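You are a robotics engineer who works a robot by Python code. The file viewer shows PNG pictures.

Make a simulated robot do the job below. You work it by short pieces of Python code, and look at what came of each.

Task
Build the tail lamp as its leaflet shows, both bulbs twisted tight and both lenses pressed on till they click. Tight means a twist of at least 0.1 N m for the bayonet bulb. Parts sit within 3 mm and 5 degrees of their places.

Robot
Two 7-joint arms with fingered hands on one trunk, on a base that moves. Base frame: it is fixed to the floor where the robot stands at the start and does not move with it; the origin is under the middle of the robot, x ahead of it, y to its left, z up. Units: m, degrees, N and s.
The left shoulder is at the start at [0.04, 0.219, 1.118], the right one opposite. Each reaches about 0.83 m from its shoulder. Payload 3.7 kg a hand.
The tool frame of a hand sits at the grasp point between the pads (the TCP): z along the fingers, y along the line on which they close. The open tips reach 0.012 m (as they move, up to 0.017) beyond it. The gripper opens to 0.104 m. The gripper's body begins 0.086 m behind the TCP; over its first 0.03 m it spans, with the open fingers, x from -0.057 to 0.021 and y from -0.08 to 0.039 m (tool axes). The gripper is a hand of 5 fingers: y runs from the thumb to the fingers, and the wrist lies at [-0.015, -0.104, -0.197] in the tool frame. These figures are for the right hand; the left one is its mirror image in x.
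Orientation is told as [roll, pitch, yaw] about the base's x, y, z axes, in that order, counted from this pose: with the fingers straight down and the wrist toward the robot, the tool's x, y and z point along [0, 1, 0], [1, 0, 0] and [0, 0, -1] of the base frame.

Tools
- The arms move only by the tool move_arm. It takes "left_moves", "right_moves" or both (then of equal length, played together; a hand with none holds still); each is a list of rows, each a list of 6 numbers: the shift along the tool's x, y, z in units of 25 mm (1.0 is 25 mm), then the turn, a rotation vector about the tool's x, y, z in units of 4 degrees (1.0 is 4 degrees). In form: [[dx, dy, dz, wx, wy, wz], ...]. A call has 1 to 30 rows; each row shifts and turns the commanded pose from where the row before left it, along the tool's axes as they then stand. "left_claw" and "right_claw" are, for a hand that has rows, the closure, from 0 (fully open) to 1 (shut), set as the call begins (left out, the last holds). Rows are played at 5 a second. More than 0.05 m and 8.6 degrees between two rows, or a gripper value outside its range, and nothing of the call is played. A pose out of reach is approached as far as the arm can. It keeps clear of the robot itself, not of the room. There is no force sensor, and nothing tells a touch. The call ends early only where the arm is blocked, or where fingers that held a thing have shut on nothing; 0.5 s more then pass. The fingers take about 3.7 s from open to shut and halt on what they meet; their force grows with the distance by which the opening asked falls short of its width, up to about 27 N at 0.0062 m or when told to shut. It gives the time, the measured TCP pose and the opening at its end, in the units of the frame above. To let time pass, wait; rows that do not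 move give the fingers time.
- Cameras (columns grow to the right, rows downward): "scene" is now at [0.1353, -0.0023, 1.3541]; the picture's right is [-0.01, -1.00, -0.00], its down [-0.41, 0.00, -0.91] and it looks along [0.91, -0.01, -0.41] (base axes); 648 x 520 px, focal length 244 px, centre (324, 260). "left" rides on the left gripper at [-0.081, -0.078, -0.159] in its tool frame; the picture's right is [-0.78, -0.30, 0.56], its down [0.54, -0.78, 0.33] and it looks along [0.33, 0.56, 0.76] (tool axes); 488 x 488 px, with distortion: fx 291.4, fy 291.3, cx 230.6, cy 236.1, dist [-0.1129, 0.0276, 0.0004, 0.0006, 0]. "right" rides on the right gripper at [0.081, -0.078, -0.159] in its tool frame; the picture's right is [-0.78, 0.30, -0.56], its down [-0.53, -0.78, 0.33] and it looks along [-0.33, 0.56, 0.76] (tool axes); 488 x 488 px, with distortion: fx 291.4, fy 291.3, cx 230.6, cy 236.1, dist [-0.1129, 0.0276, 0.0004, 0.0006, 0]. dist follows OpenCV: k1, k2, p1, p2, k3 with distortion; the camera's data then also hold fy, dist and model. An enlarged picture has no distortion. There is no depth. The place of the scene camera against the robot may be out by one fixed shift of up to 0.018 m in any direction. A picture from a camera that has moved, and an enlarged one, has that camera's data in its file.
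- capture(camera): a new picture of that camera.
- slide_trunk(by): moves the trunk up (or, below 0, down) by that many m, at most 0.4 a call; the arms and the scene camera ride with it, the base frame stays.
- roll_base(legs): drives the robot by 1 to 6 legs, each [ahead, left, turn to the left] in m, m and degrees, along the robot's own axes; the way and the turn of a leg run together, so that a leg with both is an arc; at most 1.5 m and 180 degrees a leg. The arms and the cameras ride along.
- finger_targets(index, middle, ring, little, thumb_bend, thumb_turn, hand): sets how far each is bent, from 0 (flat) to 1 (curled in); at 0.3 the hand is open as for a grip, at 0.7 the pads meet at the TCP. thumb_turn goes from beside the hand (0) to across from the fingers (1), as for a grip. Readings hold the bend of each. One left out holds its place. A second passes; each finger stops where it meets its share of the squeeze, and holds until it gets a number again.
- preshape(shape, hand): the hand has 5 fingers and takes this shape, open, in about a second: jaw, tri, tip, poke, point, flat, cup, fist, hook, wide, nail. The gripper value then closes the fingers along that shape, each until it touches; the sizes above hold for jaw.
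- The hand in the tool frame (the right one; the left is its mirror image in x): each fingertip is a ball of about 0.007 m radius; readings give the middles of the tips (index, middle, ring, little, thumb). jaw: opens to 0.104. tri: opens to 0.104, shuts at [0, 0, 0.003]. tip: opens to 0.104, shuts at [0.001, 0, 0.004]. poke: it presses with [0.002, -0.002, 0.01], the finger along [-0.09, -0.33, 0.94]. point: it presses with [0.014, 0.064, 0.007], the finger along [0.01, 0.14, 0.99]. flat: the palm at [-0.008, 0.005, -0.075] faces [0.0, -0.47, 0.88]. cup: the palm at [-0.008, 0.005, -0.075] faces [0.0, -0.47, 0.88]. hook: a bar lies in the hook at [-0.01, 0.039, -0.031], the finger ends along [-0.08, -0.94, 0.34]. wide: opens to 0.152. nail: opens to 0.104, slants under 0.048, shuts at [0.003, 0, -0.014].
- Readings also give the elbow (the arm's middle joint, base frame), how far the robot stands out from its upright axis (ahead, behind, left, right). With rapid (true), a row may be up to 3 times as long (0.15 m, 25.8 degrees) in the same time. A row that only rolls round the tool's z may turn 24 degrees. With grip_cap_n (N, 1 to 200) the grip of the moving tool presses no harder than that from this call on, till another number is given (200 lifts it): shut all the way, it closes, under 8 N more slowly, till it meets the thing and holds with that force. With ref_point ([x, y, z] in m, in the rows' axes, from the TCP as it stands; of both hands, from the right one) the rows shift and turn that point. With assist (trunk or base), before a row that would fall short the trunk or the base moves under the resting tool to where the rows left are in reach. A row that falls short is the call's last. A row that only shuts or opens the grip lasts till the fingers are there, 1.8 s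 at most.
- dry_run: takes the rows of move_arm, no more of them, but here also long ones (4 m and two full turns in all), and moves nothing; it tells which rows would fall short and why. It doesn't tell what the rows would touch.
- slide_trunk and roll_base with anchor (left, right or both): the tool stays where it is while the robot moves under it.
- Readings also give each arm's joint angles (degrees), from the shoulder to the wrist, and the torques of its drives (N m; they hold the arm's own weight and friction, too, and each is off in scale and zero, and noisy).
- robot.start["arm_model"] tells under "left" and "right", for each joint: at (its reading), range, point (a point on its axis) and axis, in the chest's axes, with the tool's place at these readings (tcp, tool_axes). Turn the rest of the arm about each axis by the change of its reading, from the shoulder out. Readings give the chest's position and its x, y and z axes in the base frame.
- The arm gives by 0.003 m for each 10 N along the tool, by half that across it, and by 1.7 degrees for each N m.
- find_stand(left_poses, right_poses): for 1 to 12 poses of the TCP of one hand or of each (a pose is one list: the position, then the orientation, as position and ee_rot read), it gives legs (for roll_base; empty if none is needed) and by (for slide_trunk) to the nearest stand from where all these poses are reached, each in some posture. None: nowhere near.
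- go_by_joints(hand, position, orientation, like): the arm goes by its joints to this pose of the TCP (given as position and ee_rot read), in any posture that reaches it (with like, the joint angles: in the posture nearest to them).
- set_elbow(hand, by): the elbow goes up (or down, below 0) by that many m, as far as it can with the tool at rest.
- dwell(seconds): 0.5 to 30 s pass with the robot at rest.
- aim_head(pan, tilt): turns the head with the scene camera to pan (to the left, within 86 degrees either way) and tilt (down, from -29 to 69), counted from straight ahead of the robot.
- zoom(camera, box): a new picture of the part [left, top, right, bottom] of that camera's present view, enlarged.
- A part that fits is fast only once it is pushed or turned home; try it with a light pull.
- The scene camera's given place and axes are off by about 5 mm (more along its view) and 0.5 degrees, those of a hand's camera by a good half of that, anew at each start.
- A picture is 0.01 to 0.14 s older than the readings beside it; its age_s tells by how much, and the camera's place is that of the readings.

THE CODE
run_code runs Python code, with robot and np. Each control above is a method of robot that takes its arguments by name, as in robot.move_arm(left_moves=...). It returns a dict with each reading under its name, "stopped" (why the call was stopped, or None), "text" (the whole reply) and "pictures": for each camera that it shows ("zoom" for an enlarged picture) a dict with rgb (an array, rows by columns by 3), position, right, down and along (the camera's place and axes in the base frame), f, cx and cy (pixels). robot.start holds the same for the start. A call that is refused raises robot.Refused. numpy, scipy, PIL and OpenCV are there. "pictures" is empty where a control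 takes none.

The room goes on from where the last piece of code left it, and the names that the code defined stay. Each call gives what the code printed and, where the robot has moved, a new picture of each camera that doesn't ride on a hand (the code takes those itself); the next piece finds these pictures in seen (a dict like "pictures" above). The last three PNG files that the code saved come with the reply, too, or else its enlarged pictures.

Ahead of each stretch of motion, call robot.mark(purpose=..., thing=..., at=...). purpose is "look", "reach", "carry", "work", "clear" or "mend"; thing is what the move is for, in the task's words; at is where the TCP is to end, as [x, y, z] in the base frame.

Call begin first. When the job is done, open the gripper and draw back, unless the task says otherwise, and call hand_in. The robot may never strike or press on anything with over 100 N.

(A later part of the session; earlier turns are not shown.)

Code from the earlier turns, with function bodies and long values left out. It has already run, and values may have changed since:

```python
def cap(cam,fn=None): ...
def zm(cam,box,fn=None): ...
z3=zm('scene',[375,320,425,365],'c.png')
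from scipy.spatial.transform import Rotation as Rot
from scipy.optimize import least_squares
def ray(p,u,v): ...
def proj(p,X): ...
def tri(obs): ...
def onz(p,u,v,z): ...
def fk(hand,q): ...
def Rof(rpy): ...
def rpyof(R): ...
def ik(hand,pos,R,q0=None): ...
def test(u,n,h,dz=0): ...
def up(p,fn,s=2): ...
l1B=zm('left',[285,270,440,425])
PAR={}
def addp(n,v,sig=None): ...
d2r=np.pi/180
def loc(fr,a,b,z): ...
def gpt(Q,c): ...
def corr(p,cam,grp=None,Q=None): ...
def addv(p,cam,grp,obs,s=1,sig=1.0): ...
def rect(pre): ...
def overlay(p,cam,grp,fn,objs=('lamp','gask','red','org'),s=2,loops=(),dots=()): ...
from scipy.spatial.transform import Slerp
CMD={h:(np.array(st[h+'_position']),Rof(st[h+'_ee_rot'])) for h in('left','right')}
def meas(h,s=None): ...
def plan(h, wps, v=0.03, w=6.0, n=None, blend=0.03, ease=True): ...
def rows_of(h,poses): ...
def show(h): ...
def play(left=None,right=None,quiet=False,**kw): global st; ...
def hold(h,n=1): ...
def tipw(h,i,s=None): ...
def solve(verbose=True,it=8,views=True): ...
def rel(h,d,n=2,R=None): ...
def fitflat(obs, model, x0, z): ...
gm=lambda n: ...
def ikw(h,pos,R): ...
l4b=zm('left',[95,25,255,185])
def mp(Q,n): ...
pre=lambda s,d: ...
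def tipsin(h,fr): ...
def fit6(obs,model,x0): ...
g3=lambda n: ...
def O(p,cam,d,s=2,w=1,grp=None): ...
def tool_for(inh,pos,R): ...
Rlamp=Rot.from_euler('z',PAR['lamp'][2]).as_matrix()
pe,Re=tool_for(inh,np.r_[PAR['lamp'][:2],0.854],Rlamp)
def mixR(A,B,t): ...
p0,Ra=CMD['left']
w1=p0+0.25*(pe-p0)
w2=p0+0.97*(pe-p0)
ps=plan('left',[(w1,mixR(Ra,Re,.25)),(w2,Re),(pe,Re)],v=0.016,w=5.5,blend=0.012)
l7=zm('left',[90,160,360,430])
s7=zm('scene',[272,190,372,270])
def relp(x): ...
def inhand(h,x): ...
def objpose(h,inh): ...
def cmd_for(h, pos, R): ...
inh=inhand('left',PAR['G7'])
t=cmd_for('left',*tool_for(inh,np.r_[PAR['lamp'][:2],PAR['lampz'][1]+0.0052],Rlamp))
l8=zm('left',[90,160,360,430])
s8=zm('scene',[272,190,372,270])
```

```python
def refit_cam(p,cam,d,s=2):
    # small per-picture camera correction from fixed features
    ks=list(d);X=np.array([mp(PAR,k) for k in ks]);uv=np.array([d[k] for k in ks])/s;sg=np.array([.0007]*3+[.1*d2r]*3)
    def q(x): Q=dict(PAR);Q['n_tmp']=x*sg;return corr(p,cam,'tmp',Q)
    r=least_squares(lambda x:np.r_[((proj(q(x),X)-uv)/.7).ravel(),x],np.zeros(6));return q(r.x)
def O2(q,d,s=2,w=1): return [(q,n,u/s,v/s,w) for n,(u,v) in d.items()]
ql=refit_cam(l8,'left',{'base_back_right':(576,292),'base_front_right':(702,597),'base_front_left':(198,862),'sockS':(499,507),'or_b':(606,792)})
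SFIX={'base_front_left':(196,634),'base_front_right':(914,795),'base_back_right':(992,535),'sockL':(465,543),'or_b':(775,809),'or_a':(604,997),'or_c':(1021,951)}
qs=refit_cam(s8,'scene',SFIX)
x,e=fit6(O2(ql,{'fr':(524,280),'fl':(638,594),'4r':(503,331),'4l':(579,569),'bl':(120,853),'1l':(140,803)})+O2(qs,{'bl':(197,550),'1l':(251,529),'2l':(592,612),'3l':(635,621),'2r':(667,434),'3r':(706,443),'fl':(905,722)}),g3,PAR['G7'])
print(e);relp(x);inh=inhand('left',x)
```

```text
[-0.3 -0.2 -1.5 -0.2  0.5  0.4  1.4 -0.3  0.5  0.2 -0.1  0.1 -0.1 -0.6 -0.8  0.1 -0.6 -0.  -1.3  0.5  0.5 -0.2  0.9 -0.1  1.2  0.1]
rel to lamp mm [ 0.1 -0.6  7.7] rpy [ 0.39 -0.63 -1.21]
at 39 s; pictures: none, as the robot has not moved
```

```python
def gpose(ztop_small,pitch,da=0,db=0,dyaw=0):
    R=Rot.from_euler('xyz',[0,np.radians(pitch),PAR['lamp'][2]+np.radians(dyaw)]).as_matrix()
    return loc(PAR['lamp'],-0.064+da,db,PAR['lampz'][1]+ztop_small)+R@[0.064,0,0],R
w1=cmd_for('left',*tool_for(inh,*gpose(0.005,-2.5)));w2=cmd_for('left',*tool_for(inh,*gpose(-0.0005,-2.5)))
play(left=plan('left',[w1,w2],v=0.002,w=1.2,ease=False,blend=0))
relp(objpose('left',inh))
l8=zm('left',[90,160,360,430]);up(l8,'a.png')
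s8=zm('scene',[272,190,372,270]);up(s8,'b.png',2)
```

```text
left t 40.7 pos [0.8166, -0.2326, 0.8429] rot [4.9, -0.4, -52.6] err mm [-1.2  0.8 -1.1] cmd rot [  4.9  -0.5 -52.6] gap 0.063 stopped None
   q [63.8, 17.3, -71.5, 97.3, 30.3, -89.1, 60.9] tau [15.92, 0.31, 6.74, 2.5, -0.64, 0.04, 0.21] elbow [0.8738, 0.1149, 0.988] 
   bend [0.46, 0.46, 1.0, 1.0, 0.46, 0.99] tips [[-0.0089, 0.039, 0.0035], [0.0076, 0.0385, 0.0041], [0.0252, -0.0045, -0.0654], [0.037, -0.0066, -0.0715], [0.0003, -0.0398, 0.0037]]
rel to lamp mm [-0.  -0.8  2.5] rpy [ 0.14 -2.24 -0.39]
at 41 s; pictures: scene, a.png, b.png
```

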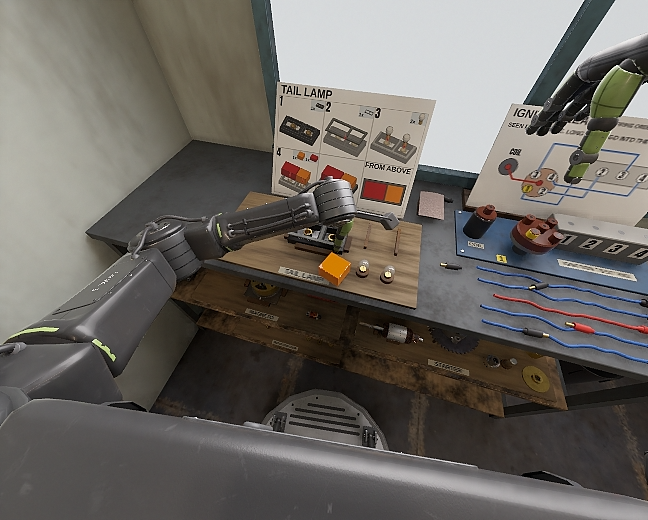

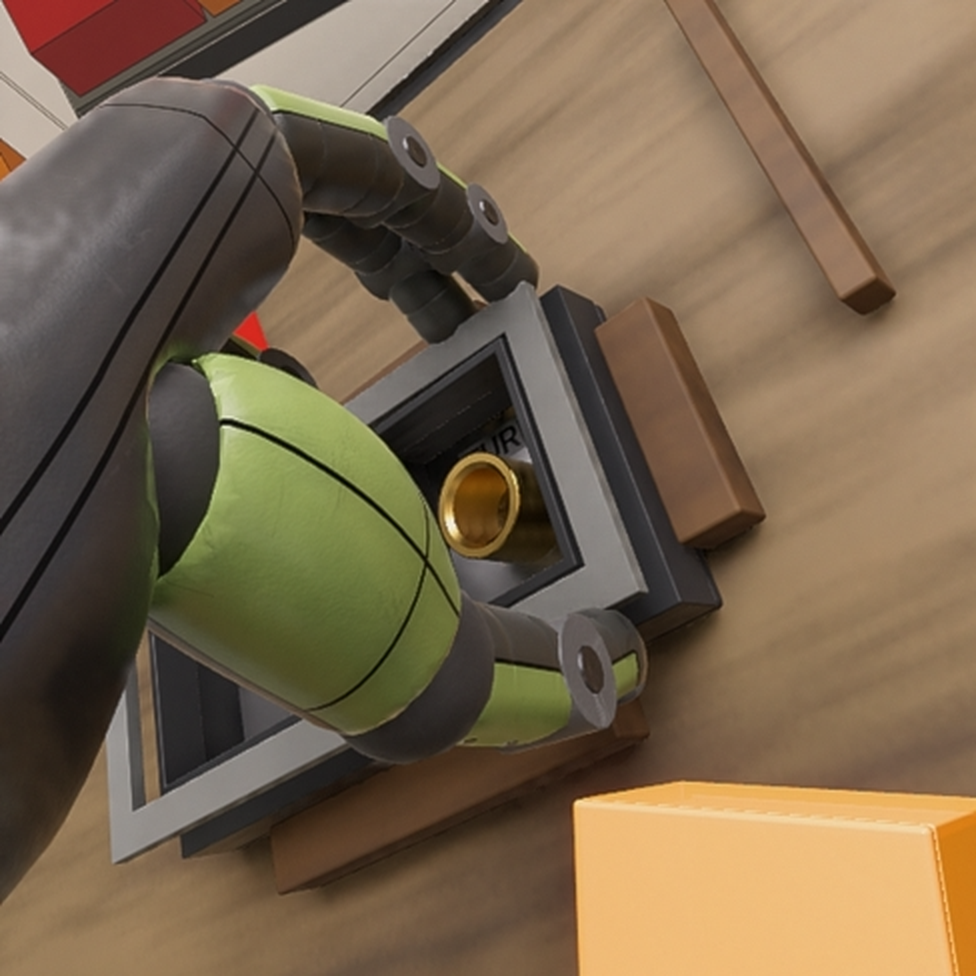

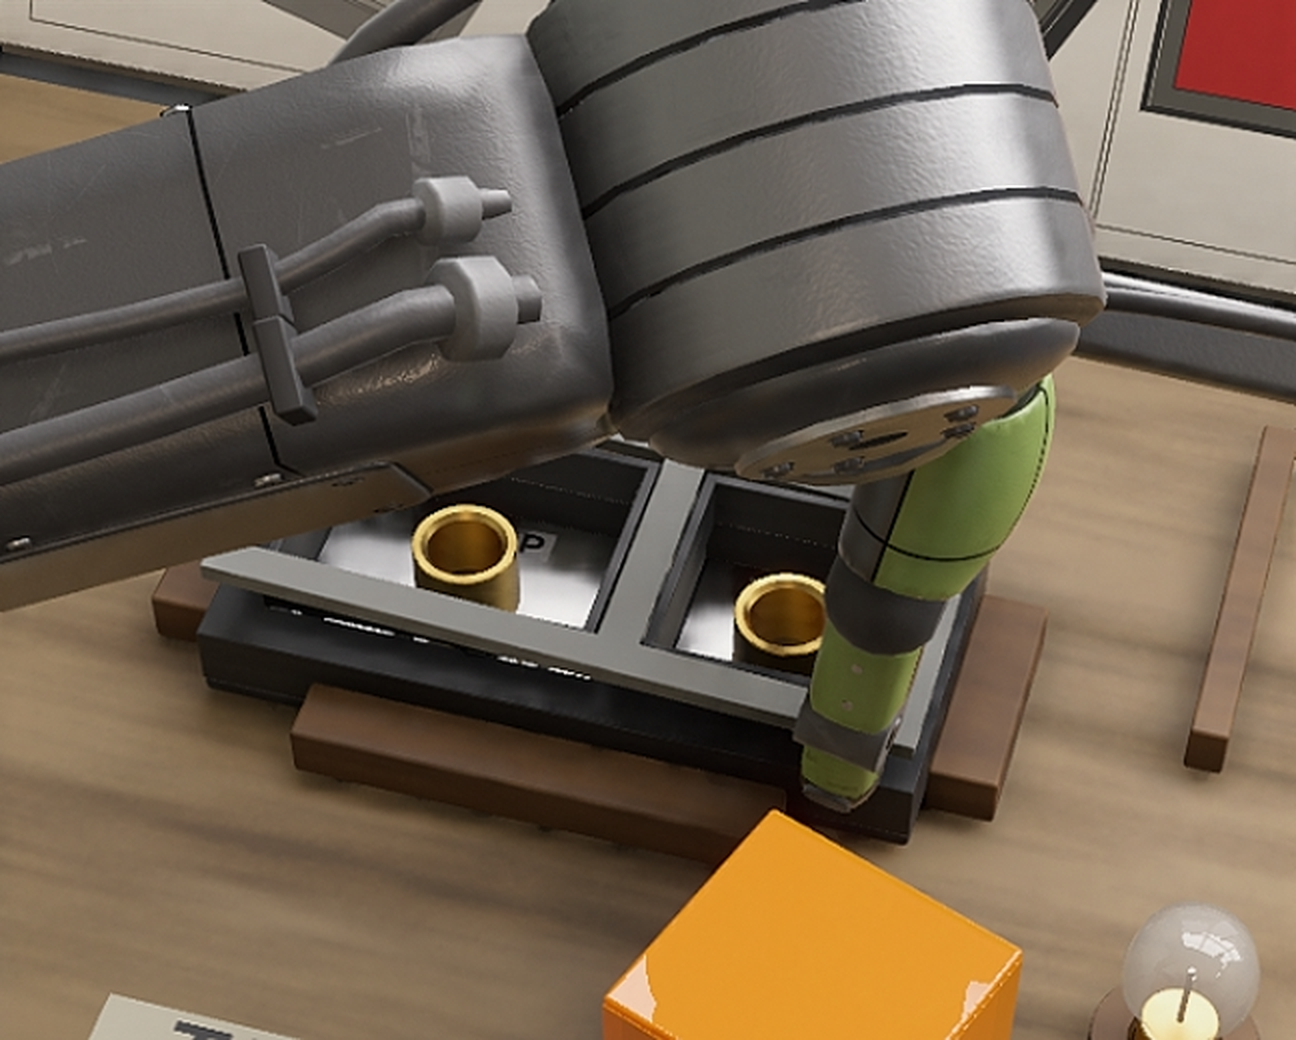

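```python
w2=cmd_for('left',*tool_for(inh,*gpose(-0.004,0.8,db=-0.0003,dyaw=-0.3)))
play(left=plan('left',[w2],n=5,ease=False,blend=0))
relp(objpose('left',inh))
l8=zm('left',[90,160,360,430]);up(l8,'a.png',1)
s8=zm('scene',[272,190,372,270]);up(s8,'b.png',1)
```

```text
left t 42.0 pos [0.8174, -0.2323, 0.8389] rot [2.2, -0.6, -52.3] err mm [-0.4  1.1 -1. ] cmd rot [  1.9  -0.6 -52.5] gap 0.063 stopped None
   q [62.4, 18.6, -70.5, 98.0, 30.4, -87.0, 61.7] tau [15.52, 0.96, 6.72, 2.88, -0.67, 0.05, 0.23] elbow [0.8763, 0.1211, 0.9823] 
   bend [0.46, 0.46, 1.0, 1.0, 0.46, 0.99] tips [[-0.0084, 0.0379, 0.0036], [0.0082, 0.0391, 0.0028], [0.0252, -0.0045, -0.0654], [0.037, -0.0066, -0.0715], [0.0003, -0.0398, 0.0037]]
rel to lamp mm [ 0.8 -0.7 -4.4] rpy [-0.14  0.46 -0.11]
at 42 s; pictures: scene, a.png, b.png
```

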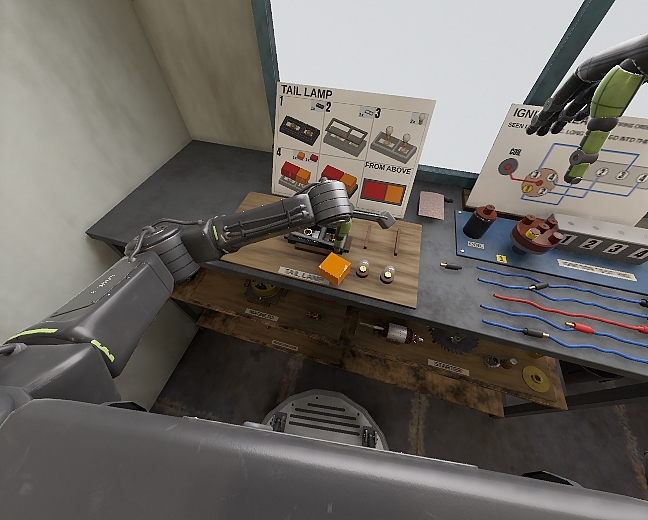

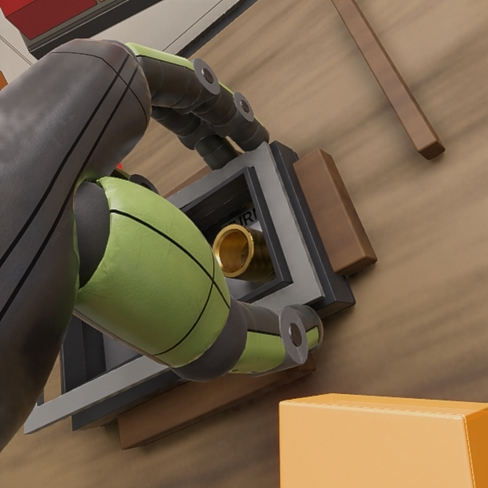

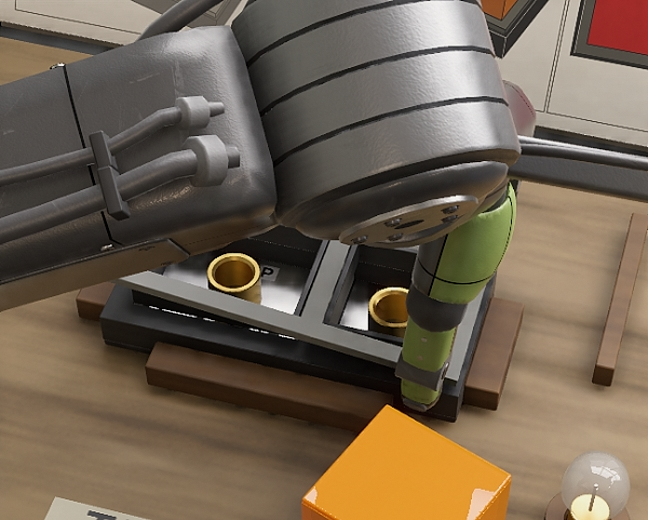

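```python
up(l8,'a.png');up(s8,'b.png')
c=zm('scene',[300,222,340,254]);up(c,'c.png',1)
```

```text
at 42 s; pictures: a.png, b.png, c.png
```

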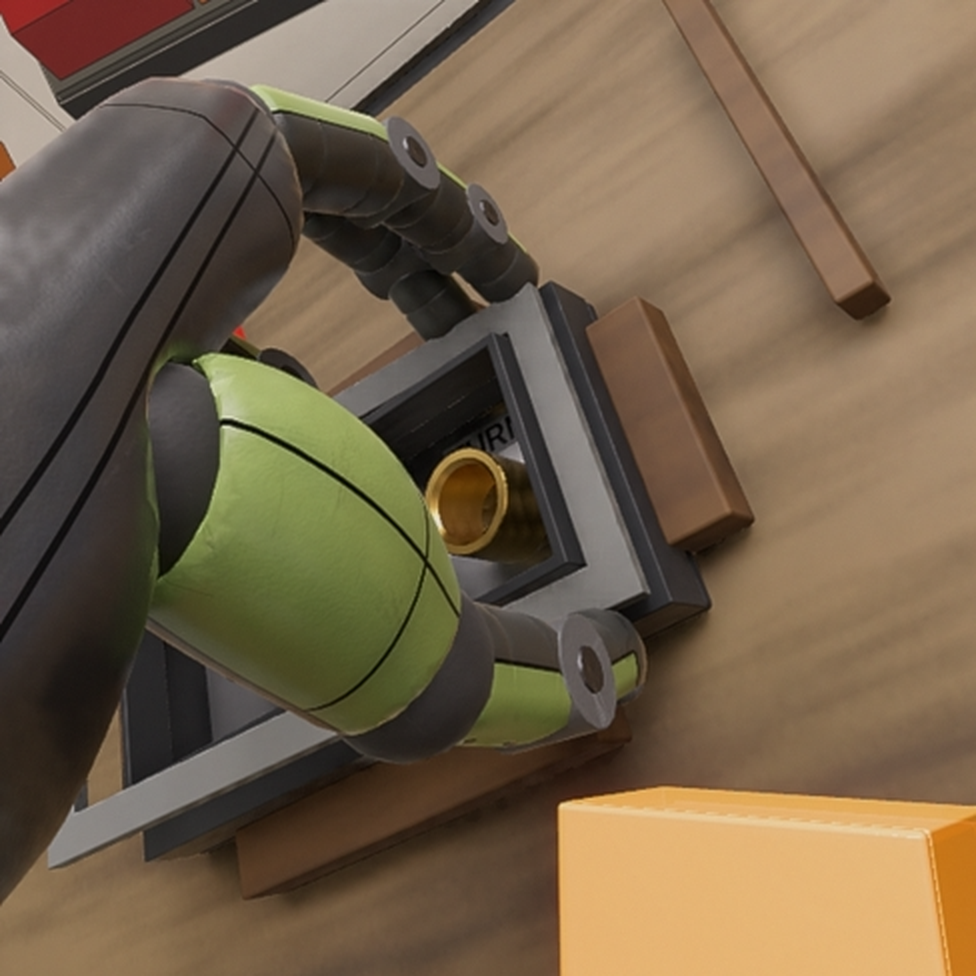

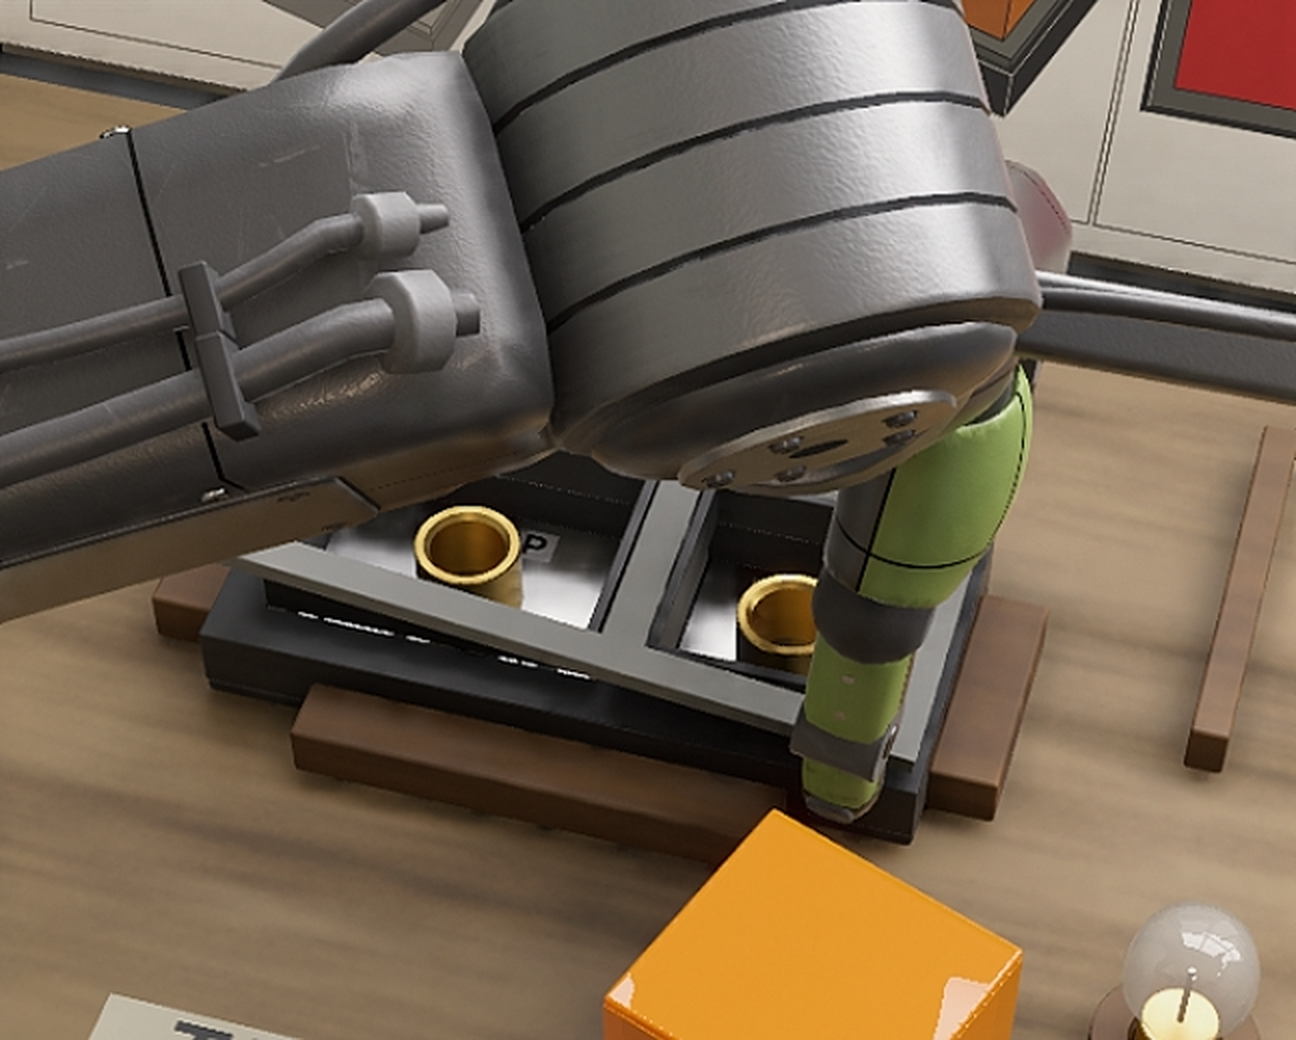

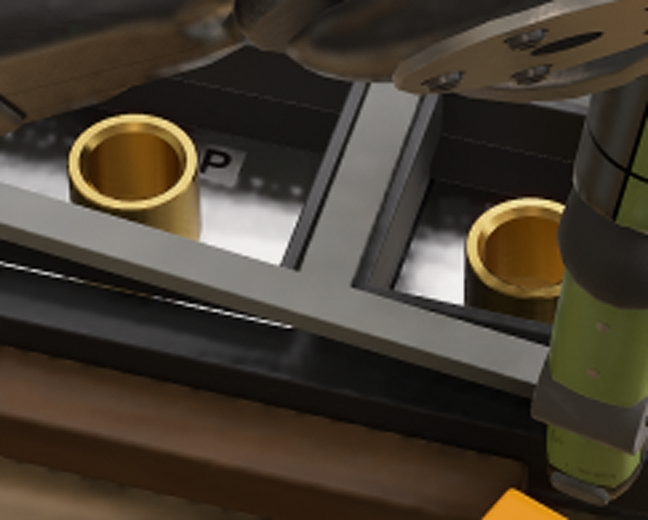

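```python
qs=refit_cam(s8,'scene',{k:SFIX[k] for k in('or_a','or_b','or_c')})
ql=refit_cam(l8,'left',{'or_b':(559,803),'or_b_0':(661,786)})
lm=lambda n:Rlamp.T@(mp(PAR,n)-np.r_[PAR['lamp'][:2],PAR['lampz'][1]])
sf={'base_front_left':(199,635),'base_front_right':(916,796),'sockL':(468,544)};lf={'base_back_right':(550,281),'base_front_right':(672,603),'base_front_left':(145,863),'sockS':(467,501),'S_back_right':(495,334),'S_front_right':(566,561)}
xl,e=fit6(O2(ql,lf)+O2(qs,sf),lm,np.r_[PAR['lamp'][:2],PAR['lampz'][1],0,0,PAR['lamp'][2]]);relp(xl);print(e)
qs=refit_cam(s8,'scene',sf);ql=refit_cam(l8,'left',lf)
x,e=fit6(O2(ql,{'fr':(529,283),'fl':(645,593),'bl':(49,868),'1l':(74,815)})+O2(qs,{'2l':(600,632),'3l':(644,643),'fl':(913,760)}),g3,PAR['G7'])
print(e);relp(x)
Rx=Rot.from_euler('xyz',x[3:]).as_matrix()
for n in('4l','4r','3l','3r','2l','2r','1l','1r'):
    print(n,(Rlamp.T@(x[:3]+Rx@(g3(n)-[0,0,.003])-np.r_[PAR['lamp'][:2],PAR['lampz'][1]])*1000).round(1))
```

```text
rel to lamp mm [-0.5  0.3 -0.2] rpy [ 0.21 -0.09 -0.01]
[ 1.1  0.1  0.4 -0.1 -0.5 -0.4 -1.4  0.  -0.8 -1.3  0.6  0.3 -0.2  0.1 -0.3 -0.1 -0.2  1.1]
[-0.1 -0.2 -1.5 -0.2 -0.4  0.2 -0.2 -0.6  0.7  0.4 -0.6  1.2  1.   0.6]
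rel to lamp mm [-1.2  0.7  4.5] rpy [ 0.38 -7.36  0.35]
4l [-65.   25.9  -6.6]
4r [-64.6 -25.4  -6.9]
3l [-16.   26.3  -0.3]
3r [-15.7 -25.1  -0.6]
2l [-7.6 26.3  0.8]
2r [ -7.2 -25.    0.5]
1l [63.4 26.8 10. ]
1r [ 63.8 -24.6   9.6]
at 42 s; pictures: none, as the robot has not moved
```

```python
PAR['lamp'][:2]=xl[:2]
inh=inhand('left',x)
w1=cmd_for('left',*tool_for(inh,*gpose(-0.003,-7.4,da=0.0008,db=0.0002,dyaw=0)))
w2=cmd_for('left',*tool_for(inh,*gpose(-0.0035,-3,da=0.0006,db=0.0002,dyaw=0)))
play(left=plan('left',[w1],n=2,ease=False,blend=0),quiet=True)
relp(objpose('left',inh))
l8=zm('left',[90,160,360,430]);up(l8,'c.png',1)
play(left=plan('left',[w2],n=4,ease=False,blend=0))
relp(objpose('left',inh))
l8=zm('left',[90,160,360,430]);up(l8,'a.png',2)
s8=zm('scene',[272,190,372,270]);up(s8,'b.png',2)
```

```text
rel to lamp mm [-0.8 -0.1  4.7] rpy [ 0.07 -6.86 -0.22]
left t 43.8 pos [0.8167, -0.2328, 0.8395] rot [-2.5, -1.0, -53.0] err mm [-1.7 -0.1 -0.3] cmd rot [ -2.5  -0.9 -52.8] gap 0.0634 stopped None
   q [60.6, 20.8, -68.4, 99.5, 31.5, -83.1, 61.8] tau [15.49, 0.8, 7.15, 2.58, -0.48, 0.22, 0.17] elbow [0.8779, 0.1363, 0.9769] 
   bend [0.46, 0.46, 1.0, 1.0, 0.46, 0.99] tips [[-0.0099, 0.0373, 0.0038], [0.0082, 0.0391, 0.0028], [0.0252, -0.0045, -0.0654], [0.037, -0.0066, -0.0715], [0.0003, -0.0398, 0.0037]]
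rel to lamp mm [-1.1 -0.4  0.2] rpy [-0.12 -2.67 -0.37]
at 44 s; pictures: scene, c.png, a.png, b.png
```

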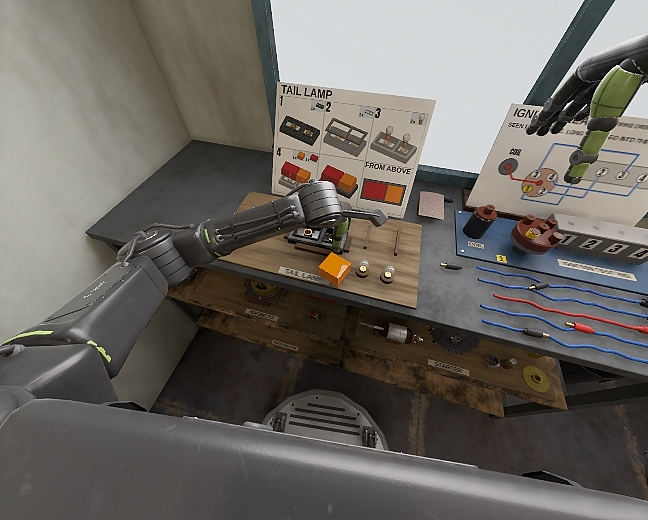

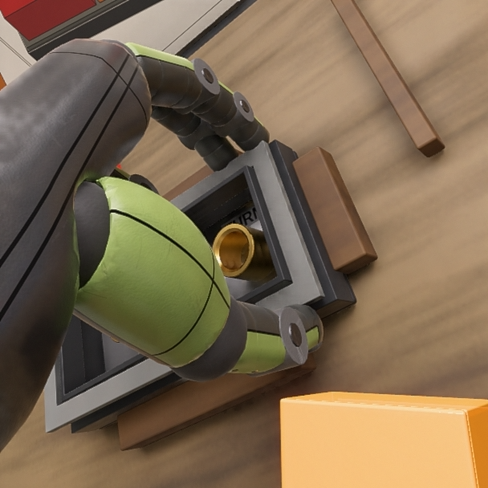

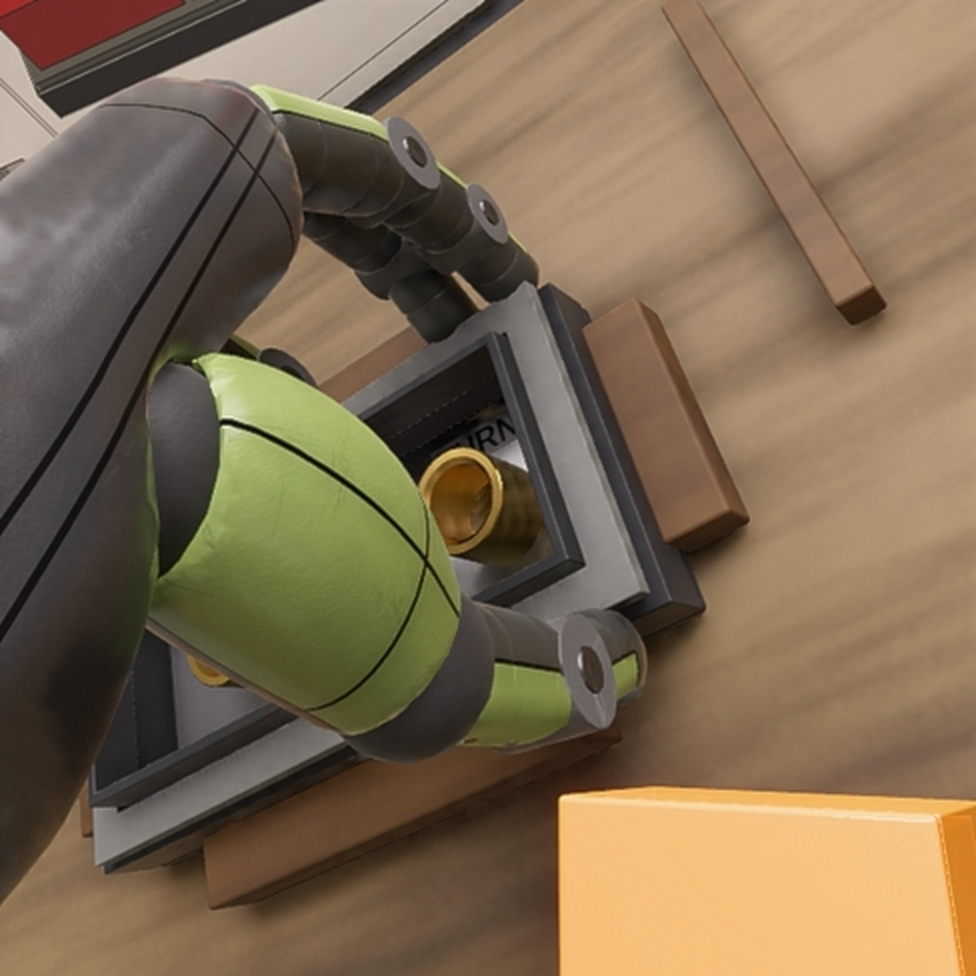

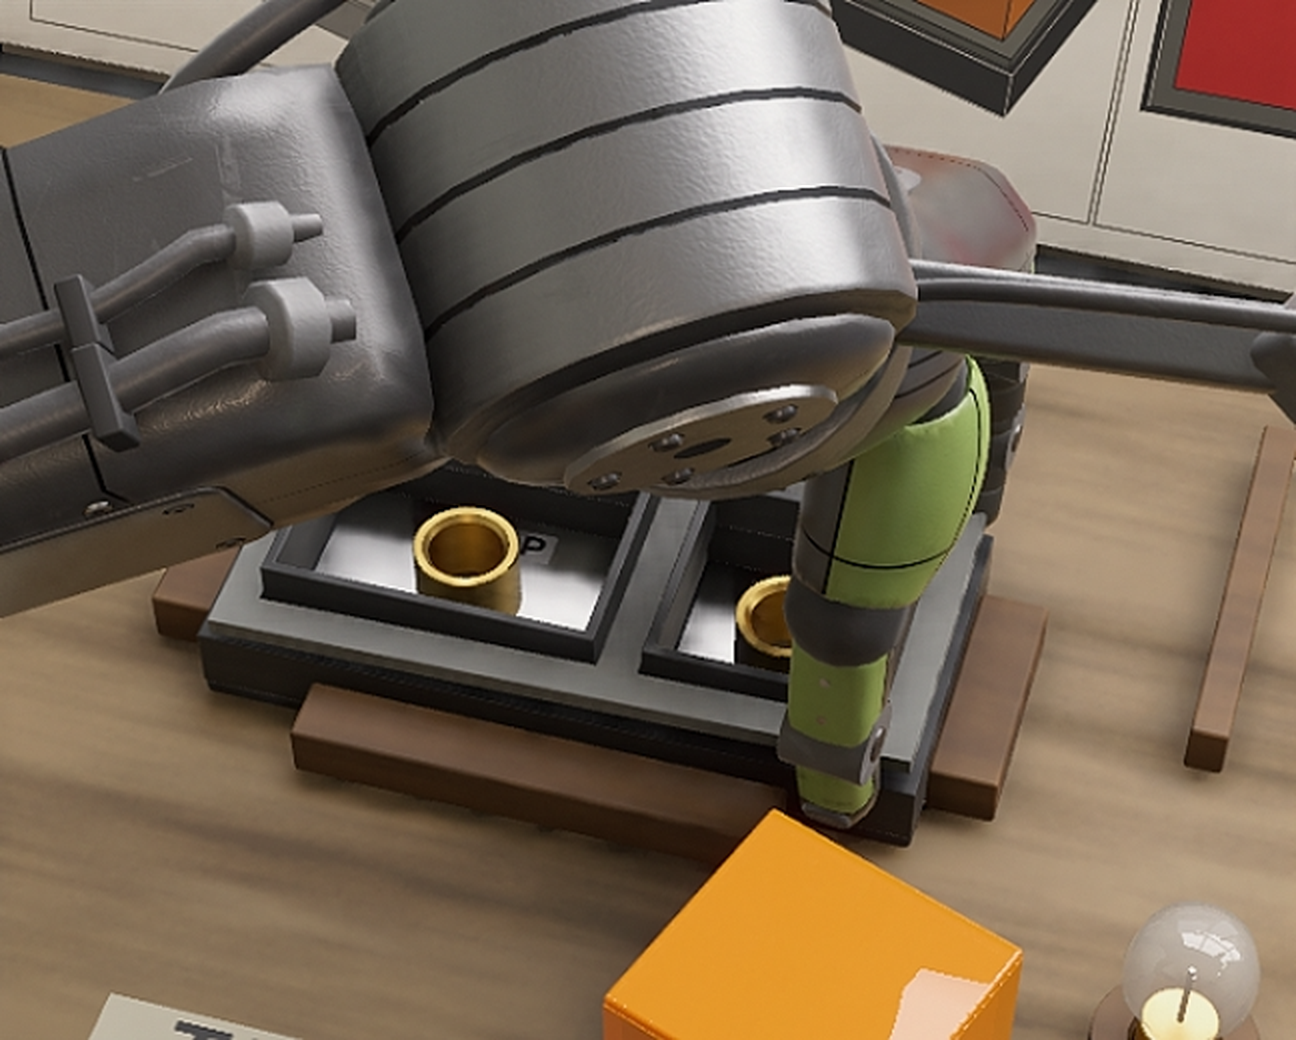

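```python
robot.mark(purpose="clear",thing="gasket",at=[float(x) for x in CMD['left'][0]+[0,0,0.045]])
play(left=hold('left',1),left_claw=0.29)
s9=zm('scene',[345,250,405,298]);up(s9,'a.png',2)
l9=cap('left');up(l9,'b.png',2)
s8=zm('scene',[272,190,372,270]);up(s8,'c.png',1)
```

```text
left t 45.1 pos [0.8162, -0.2331, 0.8374] rot [-2.5, -1.0, -53.0] err mm [-2.2 -0.4 -2.4] cmd rot [ -2.5  -0.9 -52.8] gap 0.0732 stopped None
   q [60.6, 20.8, -68.4, 99.5, 31.5, -83.1, 61.9] tau [15.82, 0.75, 6.97, 2.76, -0.61, 0.11, 0.17] elbow [0.8779, 0.1363, 0.9769] 
   bend [0.42, 0.42, 0.97, 0.98, 0.42, 0.99] tips [[-0.0097, 0.0441, 0.0041], [0.0089, 0.0445, 0.0031], [0.025, -0.0068, -0.0576], [0.0373, -0.0074, -0.0639], [0.0004, -0.0452, 0.0029]]
at 45 s; pictures: scene, a.png, b.png, c.png
```

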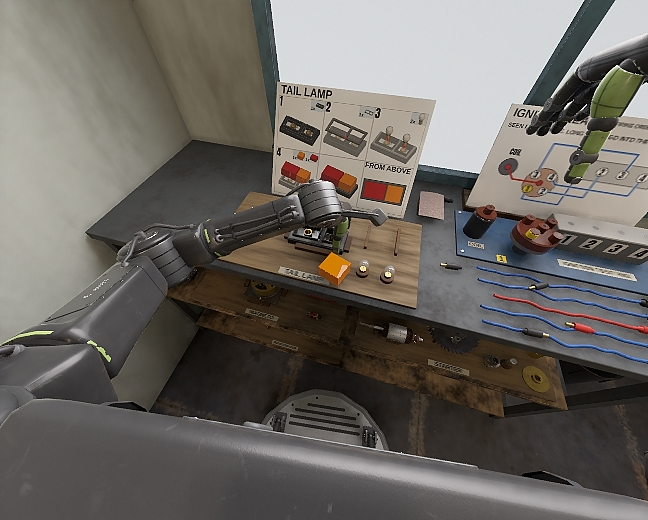

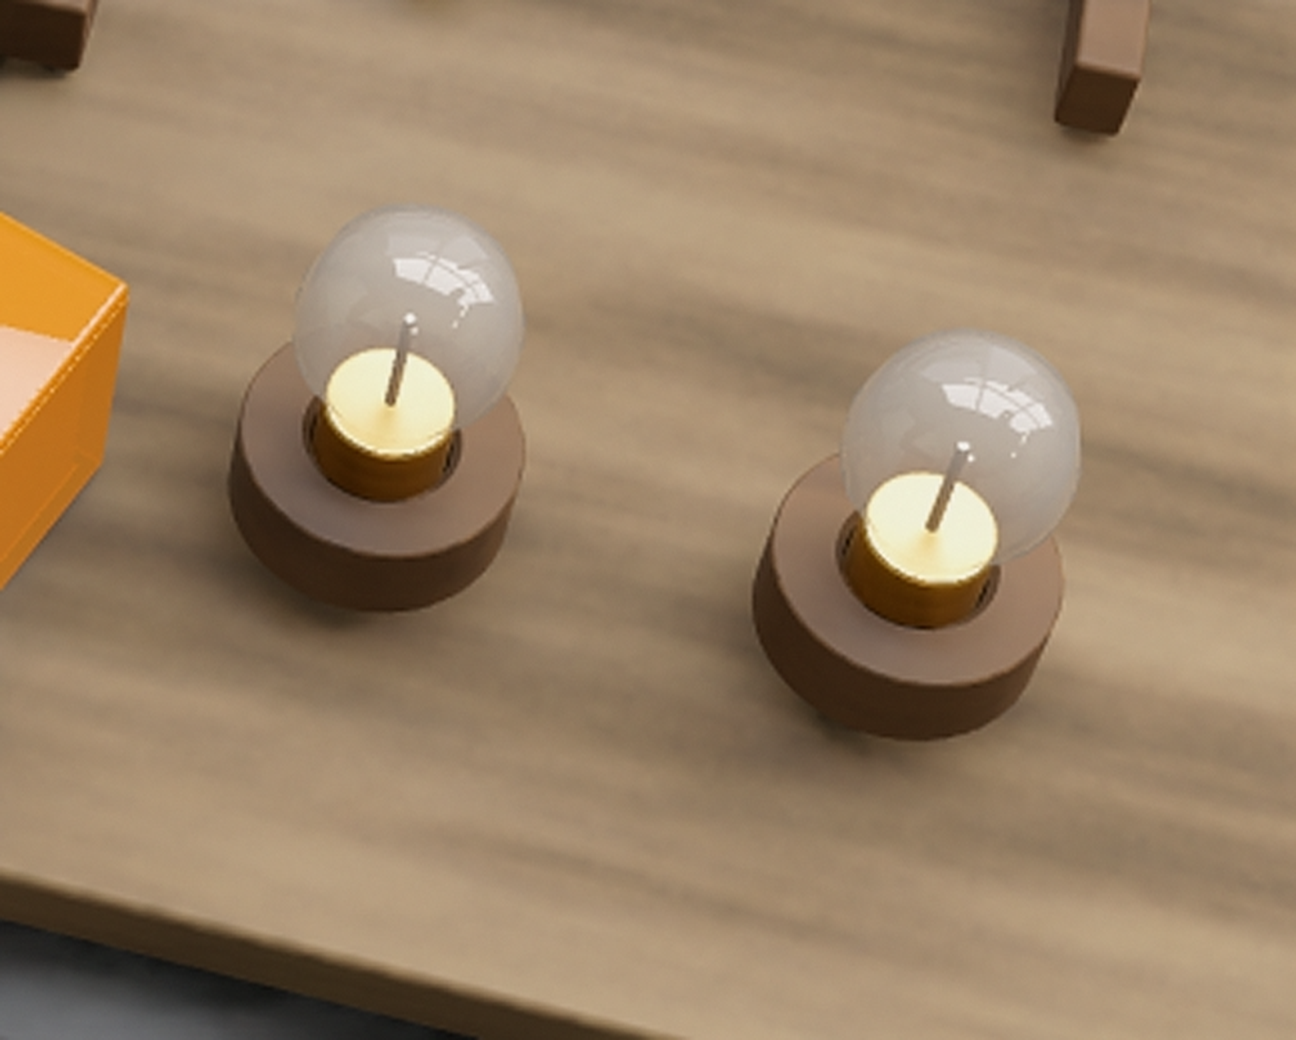

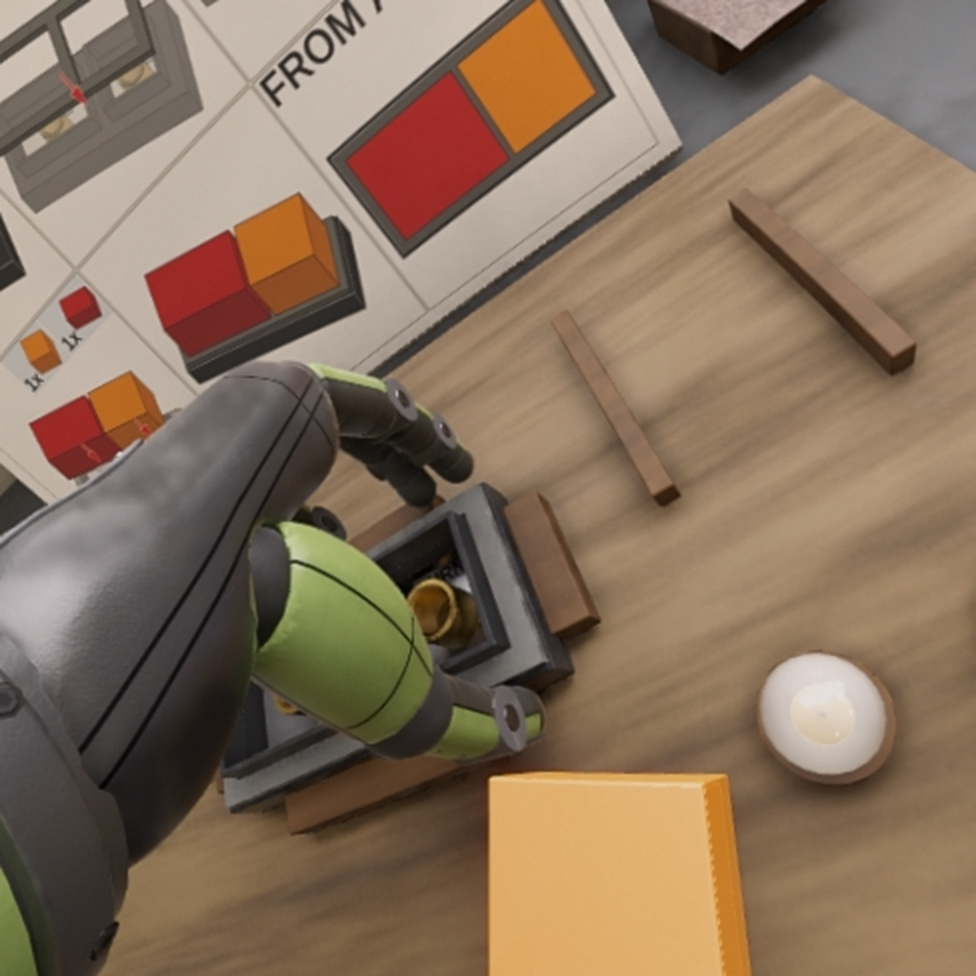

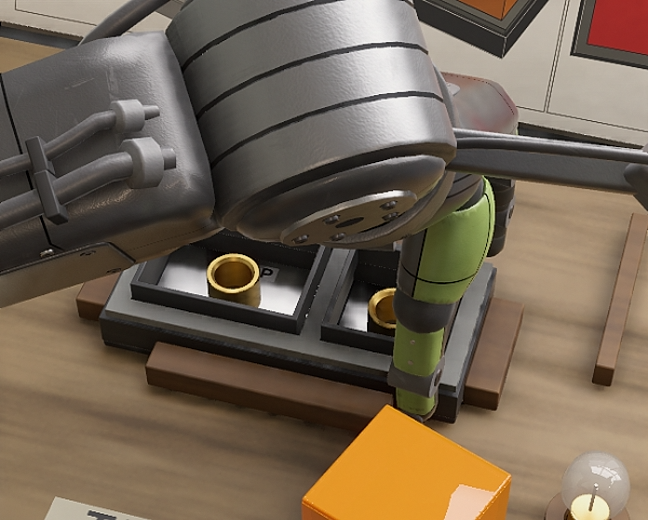

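```python
q9=corr(s9,'scene','scene_7');q3=corr(z3,'scene','scene_0');q4=corr(l4b,'left','left_4');ql9=corr(l9,'left','left_7')
B={}
B['g1']=tri([(q9,409/2,321/2),(q3,187,195),(q4,434/2,319/2),(ql9,821/2,712/2)])
B['c1']=tri([(q9,390/2,401/2),(q3,181,240),(ql9,823/2,714/2)])
B['g2']=tri([(q9,962/2,449/2),(q3,378,325),(q4,412/2,189/2)])
B['c2']=tri([(q9,931/2,528/2),(q3,368,373),(q4,457/2,241/2)])
for k,v in B.items():print(k,v,(Rlamp.T@(v[0]-np.r_[PAR['lamp'][:2],0])))
dep=(B['g1'][0]-q9['position'])@q9['along'];print('globe d',(524-295)/2*dep/q9['f'],'cap d',(456-326)/2*(dep+.01)/q9['f'])
o1=onz(corr(l1B,'left','left_1'),551/2,375/2,.8324);o2=onz(corr(l1B,'left','left_1'),640/2,395/2,.8324);print('bore',np.linalg.norm(o1-o2))
for yaw in(20,0,-20,-54,-90,-120,-150):
    print(yaw,[ (ikw('left',X,Rof([0,0,yaw]))[1:]) for X in(B['g1'][0],B['g2'][0],mp(PAR,'sockL')+[0,0,.02])])
```

```text
g1 (array([ 0.7126, -0.2142,  0.8458]), array([0.2, 0.2, 0.2, 0.4])) [-0.1343  0.0748  0.8458]
c1 (array([ 0.7123, -0.214 ,  0.8308]), array([0.1, 0.3, 0.3])) [-0.1344  0.0751  0.8308]
g2 (array([ 0.6643, -0.2499,  0.8454]), array([0.1, 0.5, 0.4])) [-0.1944  0.0744  0.8454]
c2 (array([ 0.6643, -0.2498,  0.8301]), array([0.2, 0.1, 0.2])) [-0.1943  0.0746  0.8301]
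globe d 0.024932605988770704 cap d 0.014400037305622995
bore 0.016096851807562255
20 [(np.float64(0.0), 9, array([0.6246, 0.4729, 1.1248])), (np.float64(0.0), 1, array([0.563 , 0.4605, 1.1158])), (np.float64(0.0), 9, array([0.7541, 0.4588, 1.0976]))]
0 [(np.float64(0.0), 14, array([0.651 , 0.4744, 1.1291])), (np.float64(0.0), 6, array([0.5926, 0.4681, 1.1189])), (np.float64(0.0), 13, array([0.7878, 0.4433, 1.0743]))]
-20 [(np.float64(0.0), 13, array([0.6932, 0.4708, 1.0835])), (np.float64(0.0), 10, array([0.6345, 0.4705, 1.0709])), (np.float64(0.0), 28, array([0.8184, 0.4301, 1.1   ]))]
-54 [(np.float64(0.0), 26, array([0.7554, 0.4486, 1.0382])), (np.float64(0.0), 25, array([0.6947, 0.4706, 1.0829])), (np.float64(0.0), 36, array([0.8518, 0.3799, 1.0018]))]
-90 [(np.float64(0.0), 36, array([0.7971, 0.4193, 1.0054])), (np.float64(0.0), 35, array([0.7479, 0.4486, 1.03  ])), (np.float64(0.0), 49, array([0.8743, 0.3686, 1.0227]))]
-120 [(np.float64(0.0), 45, array([0.8035, 0.4183, 1.0114])), (np.float64(0.0), 37, array([0.7557, 0.4414, 1.0156])), (np.float64(0.0), 50, array([0.8583, 0.3848, 1.0249]))]
-150 [(np.float64(0.0), 41, array([0.7777, 0.4336, 1.018 ])), (np.float64(0.0), 32, array([0.7319, 0.4519, 1.0257])), (np.float64(0.0), 35, array([0.8205, 0.42  , 1.0463]))]
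at 45 s; pictures: none, as the robot has not moved
```

```python
Rb=Rof([0,-0.5,-20]);b1=np.r_[(B['g1'][0][:2]+B['c1'][0][:2])/2,0.8456]
robot.mark(purpose="reach",thing="first bulb",at=[float(b1[0]),float(b1[1]),0.851])
p0,Ra=CMD['left']
ps=plan('left',[(np.r_[p0[:2],0.885],mixR(Ra,Rb,.05)),(np.r_[b1[:2],0.888],Rb),(np.r_[b1[:2],0.872],Rb)],v=0.016,w=5,blend=0.012);print(len(ps))
play(left=ps,left_claw=0.46)
la=zm('left',[160,200,360,400]);up(la,'a.png',2)
sa=zm('scene',[272,205,412,317]);up(sa,'b.png',2)
p_,R_=meas('left');print('globe in tool',R_.T@(b1-p_),proj(corr(la,'left'),[b1,B['c1'][0]])*2)
```

```text
14
left t 48.3 pos [0.7118, -0.2133, 0.8708] rot [0.0, -0.6, -20.1] err mm [-0.7  0.8 -1.2] cmd rot [  0.   -0.5 -20. ] gap 0.0552 stopped None
   q [77.6, 2.4, -87.3, 99.8, 44.0, -112.4, 114.1] tau [15.15, 0.52, 6.79, 0.93, -0.57, -0.58, 0.14] elbow [0.8359, 0.0344, 1.0512] 
   bend [0.48, 0.49, 0.95, 0.96, 0.49, 1.0] tips [[-0.0097, 0.0342, 0.0042], [0.0084, 0.0354, 0.0043], [0.0253, -0.007, -0.0562], [0.037, -0.0078, -0.0617], [0.0009, -0.0358, 0.0035]]
globe in tool [-0.0005  0.0006  0.0252] [[446.4863 449.2391]
 [492.5295 467.0166]]
at 48 s; pictures: scene, a.png, b.png
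```

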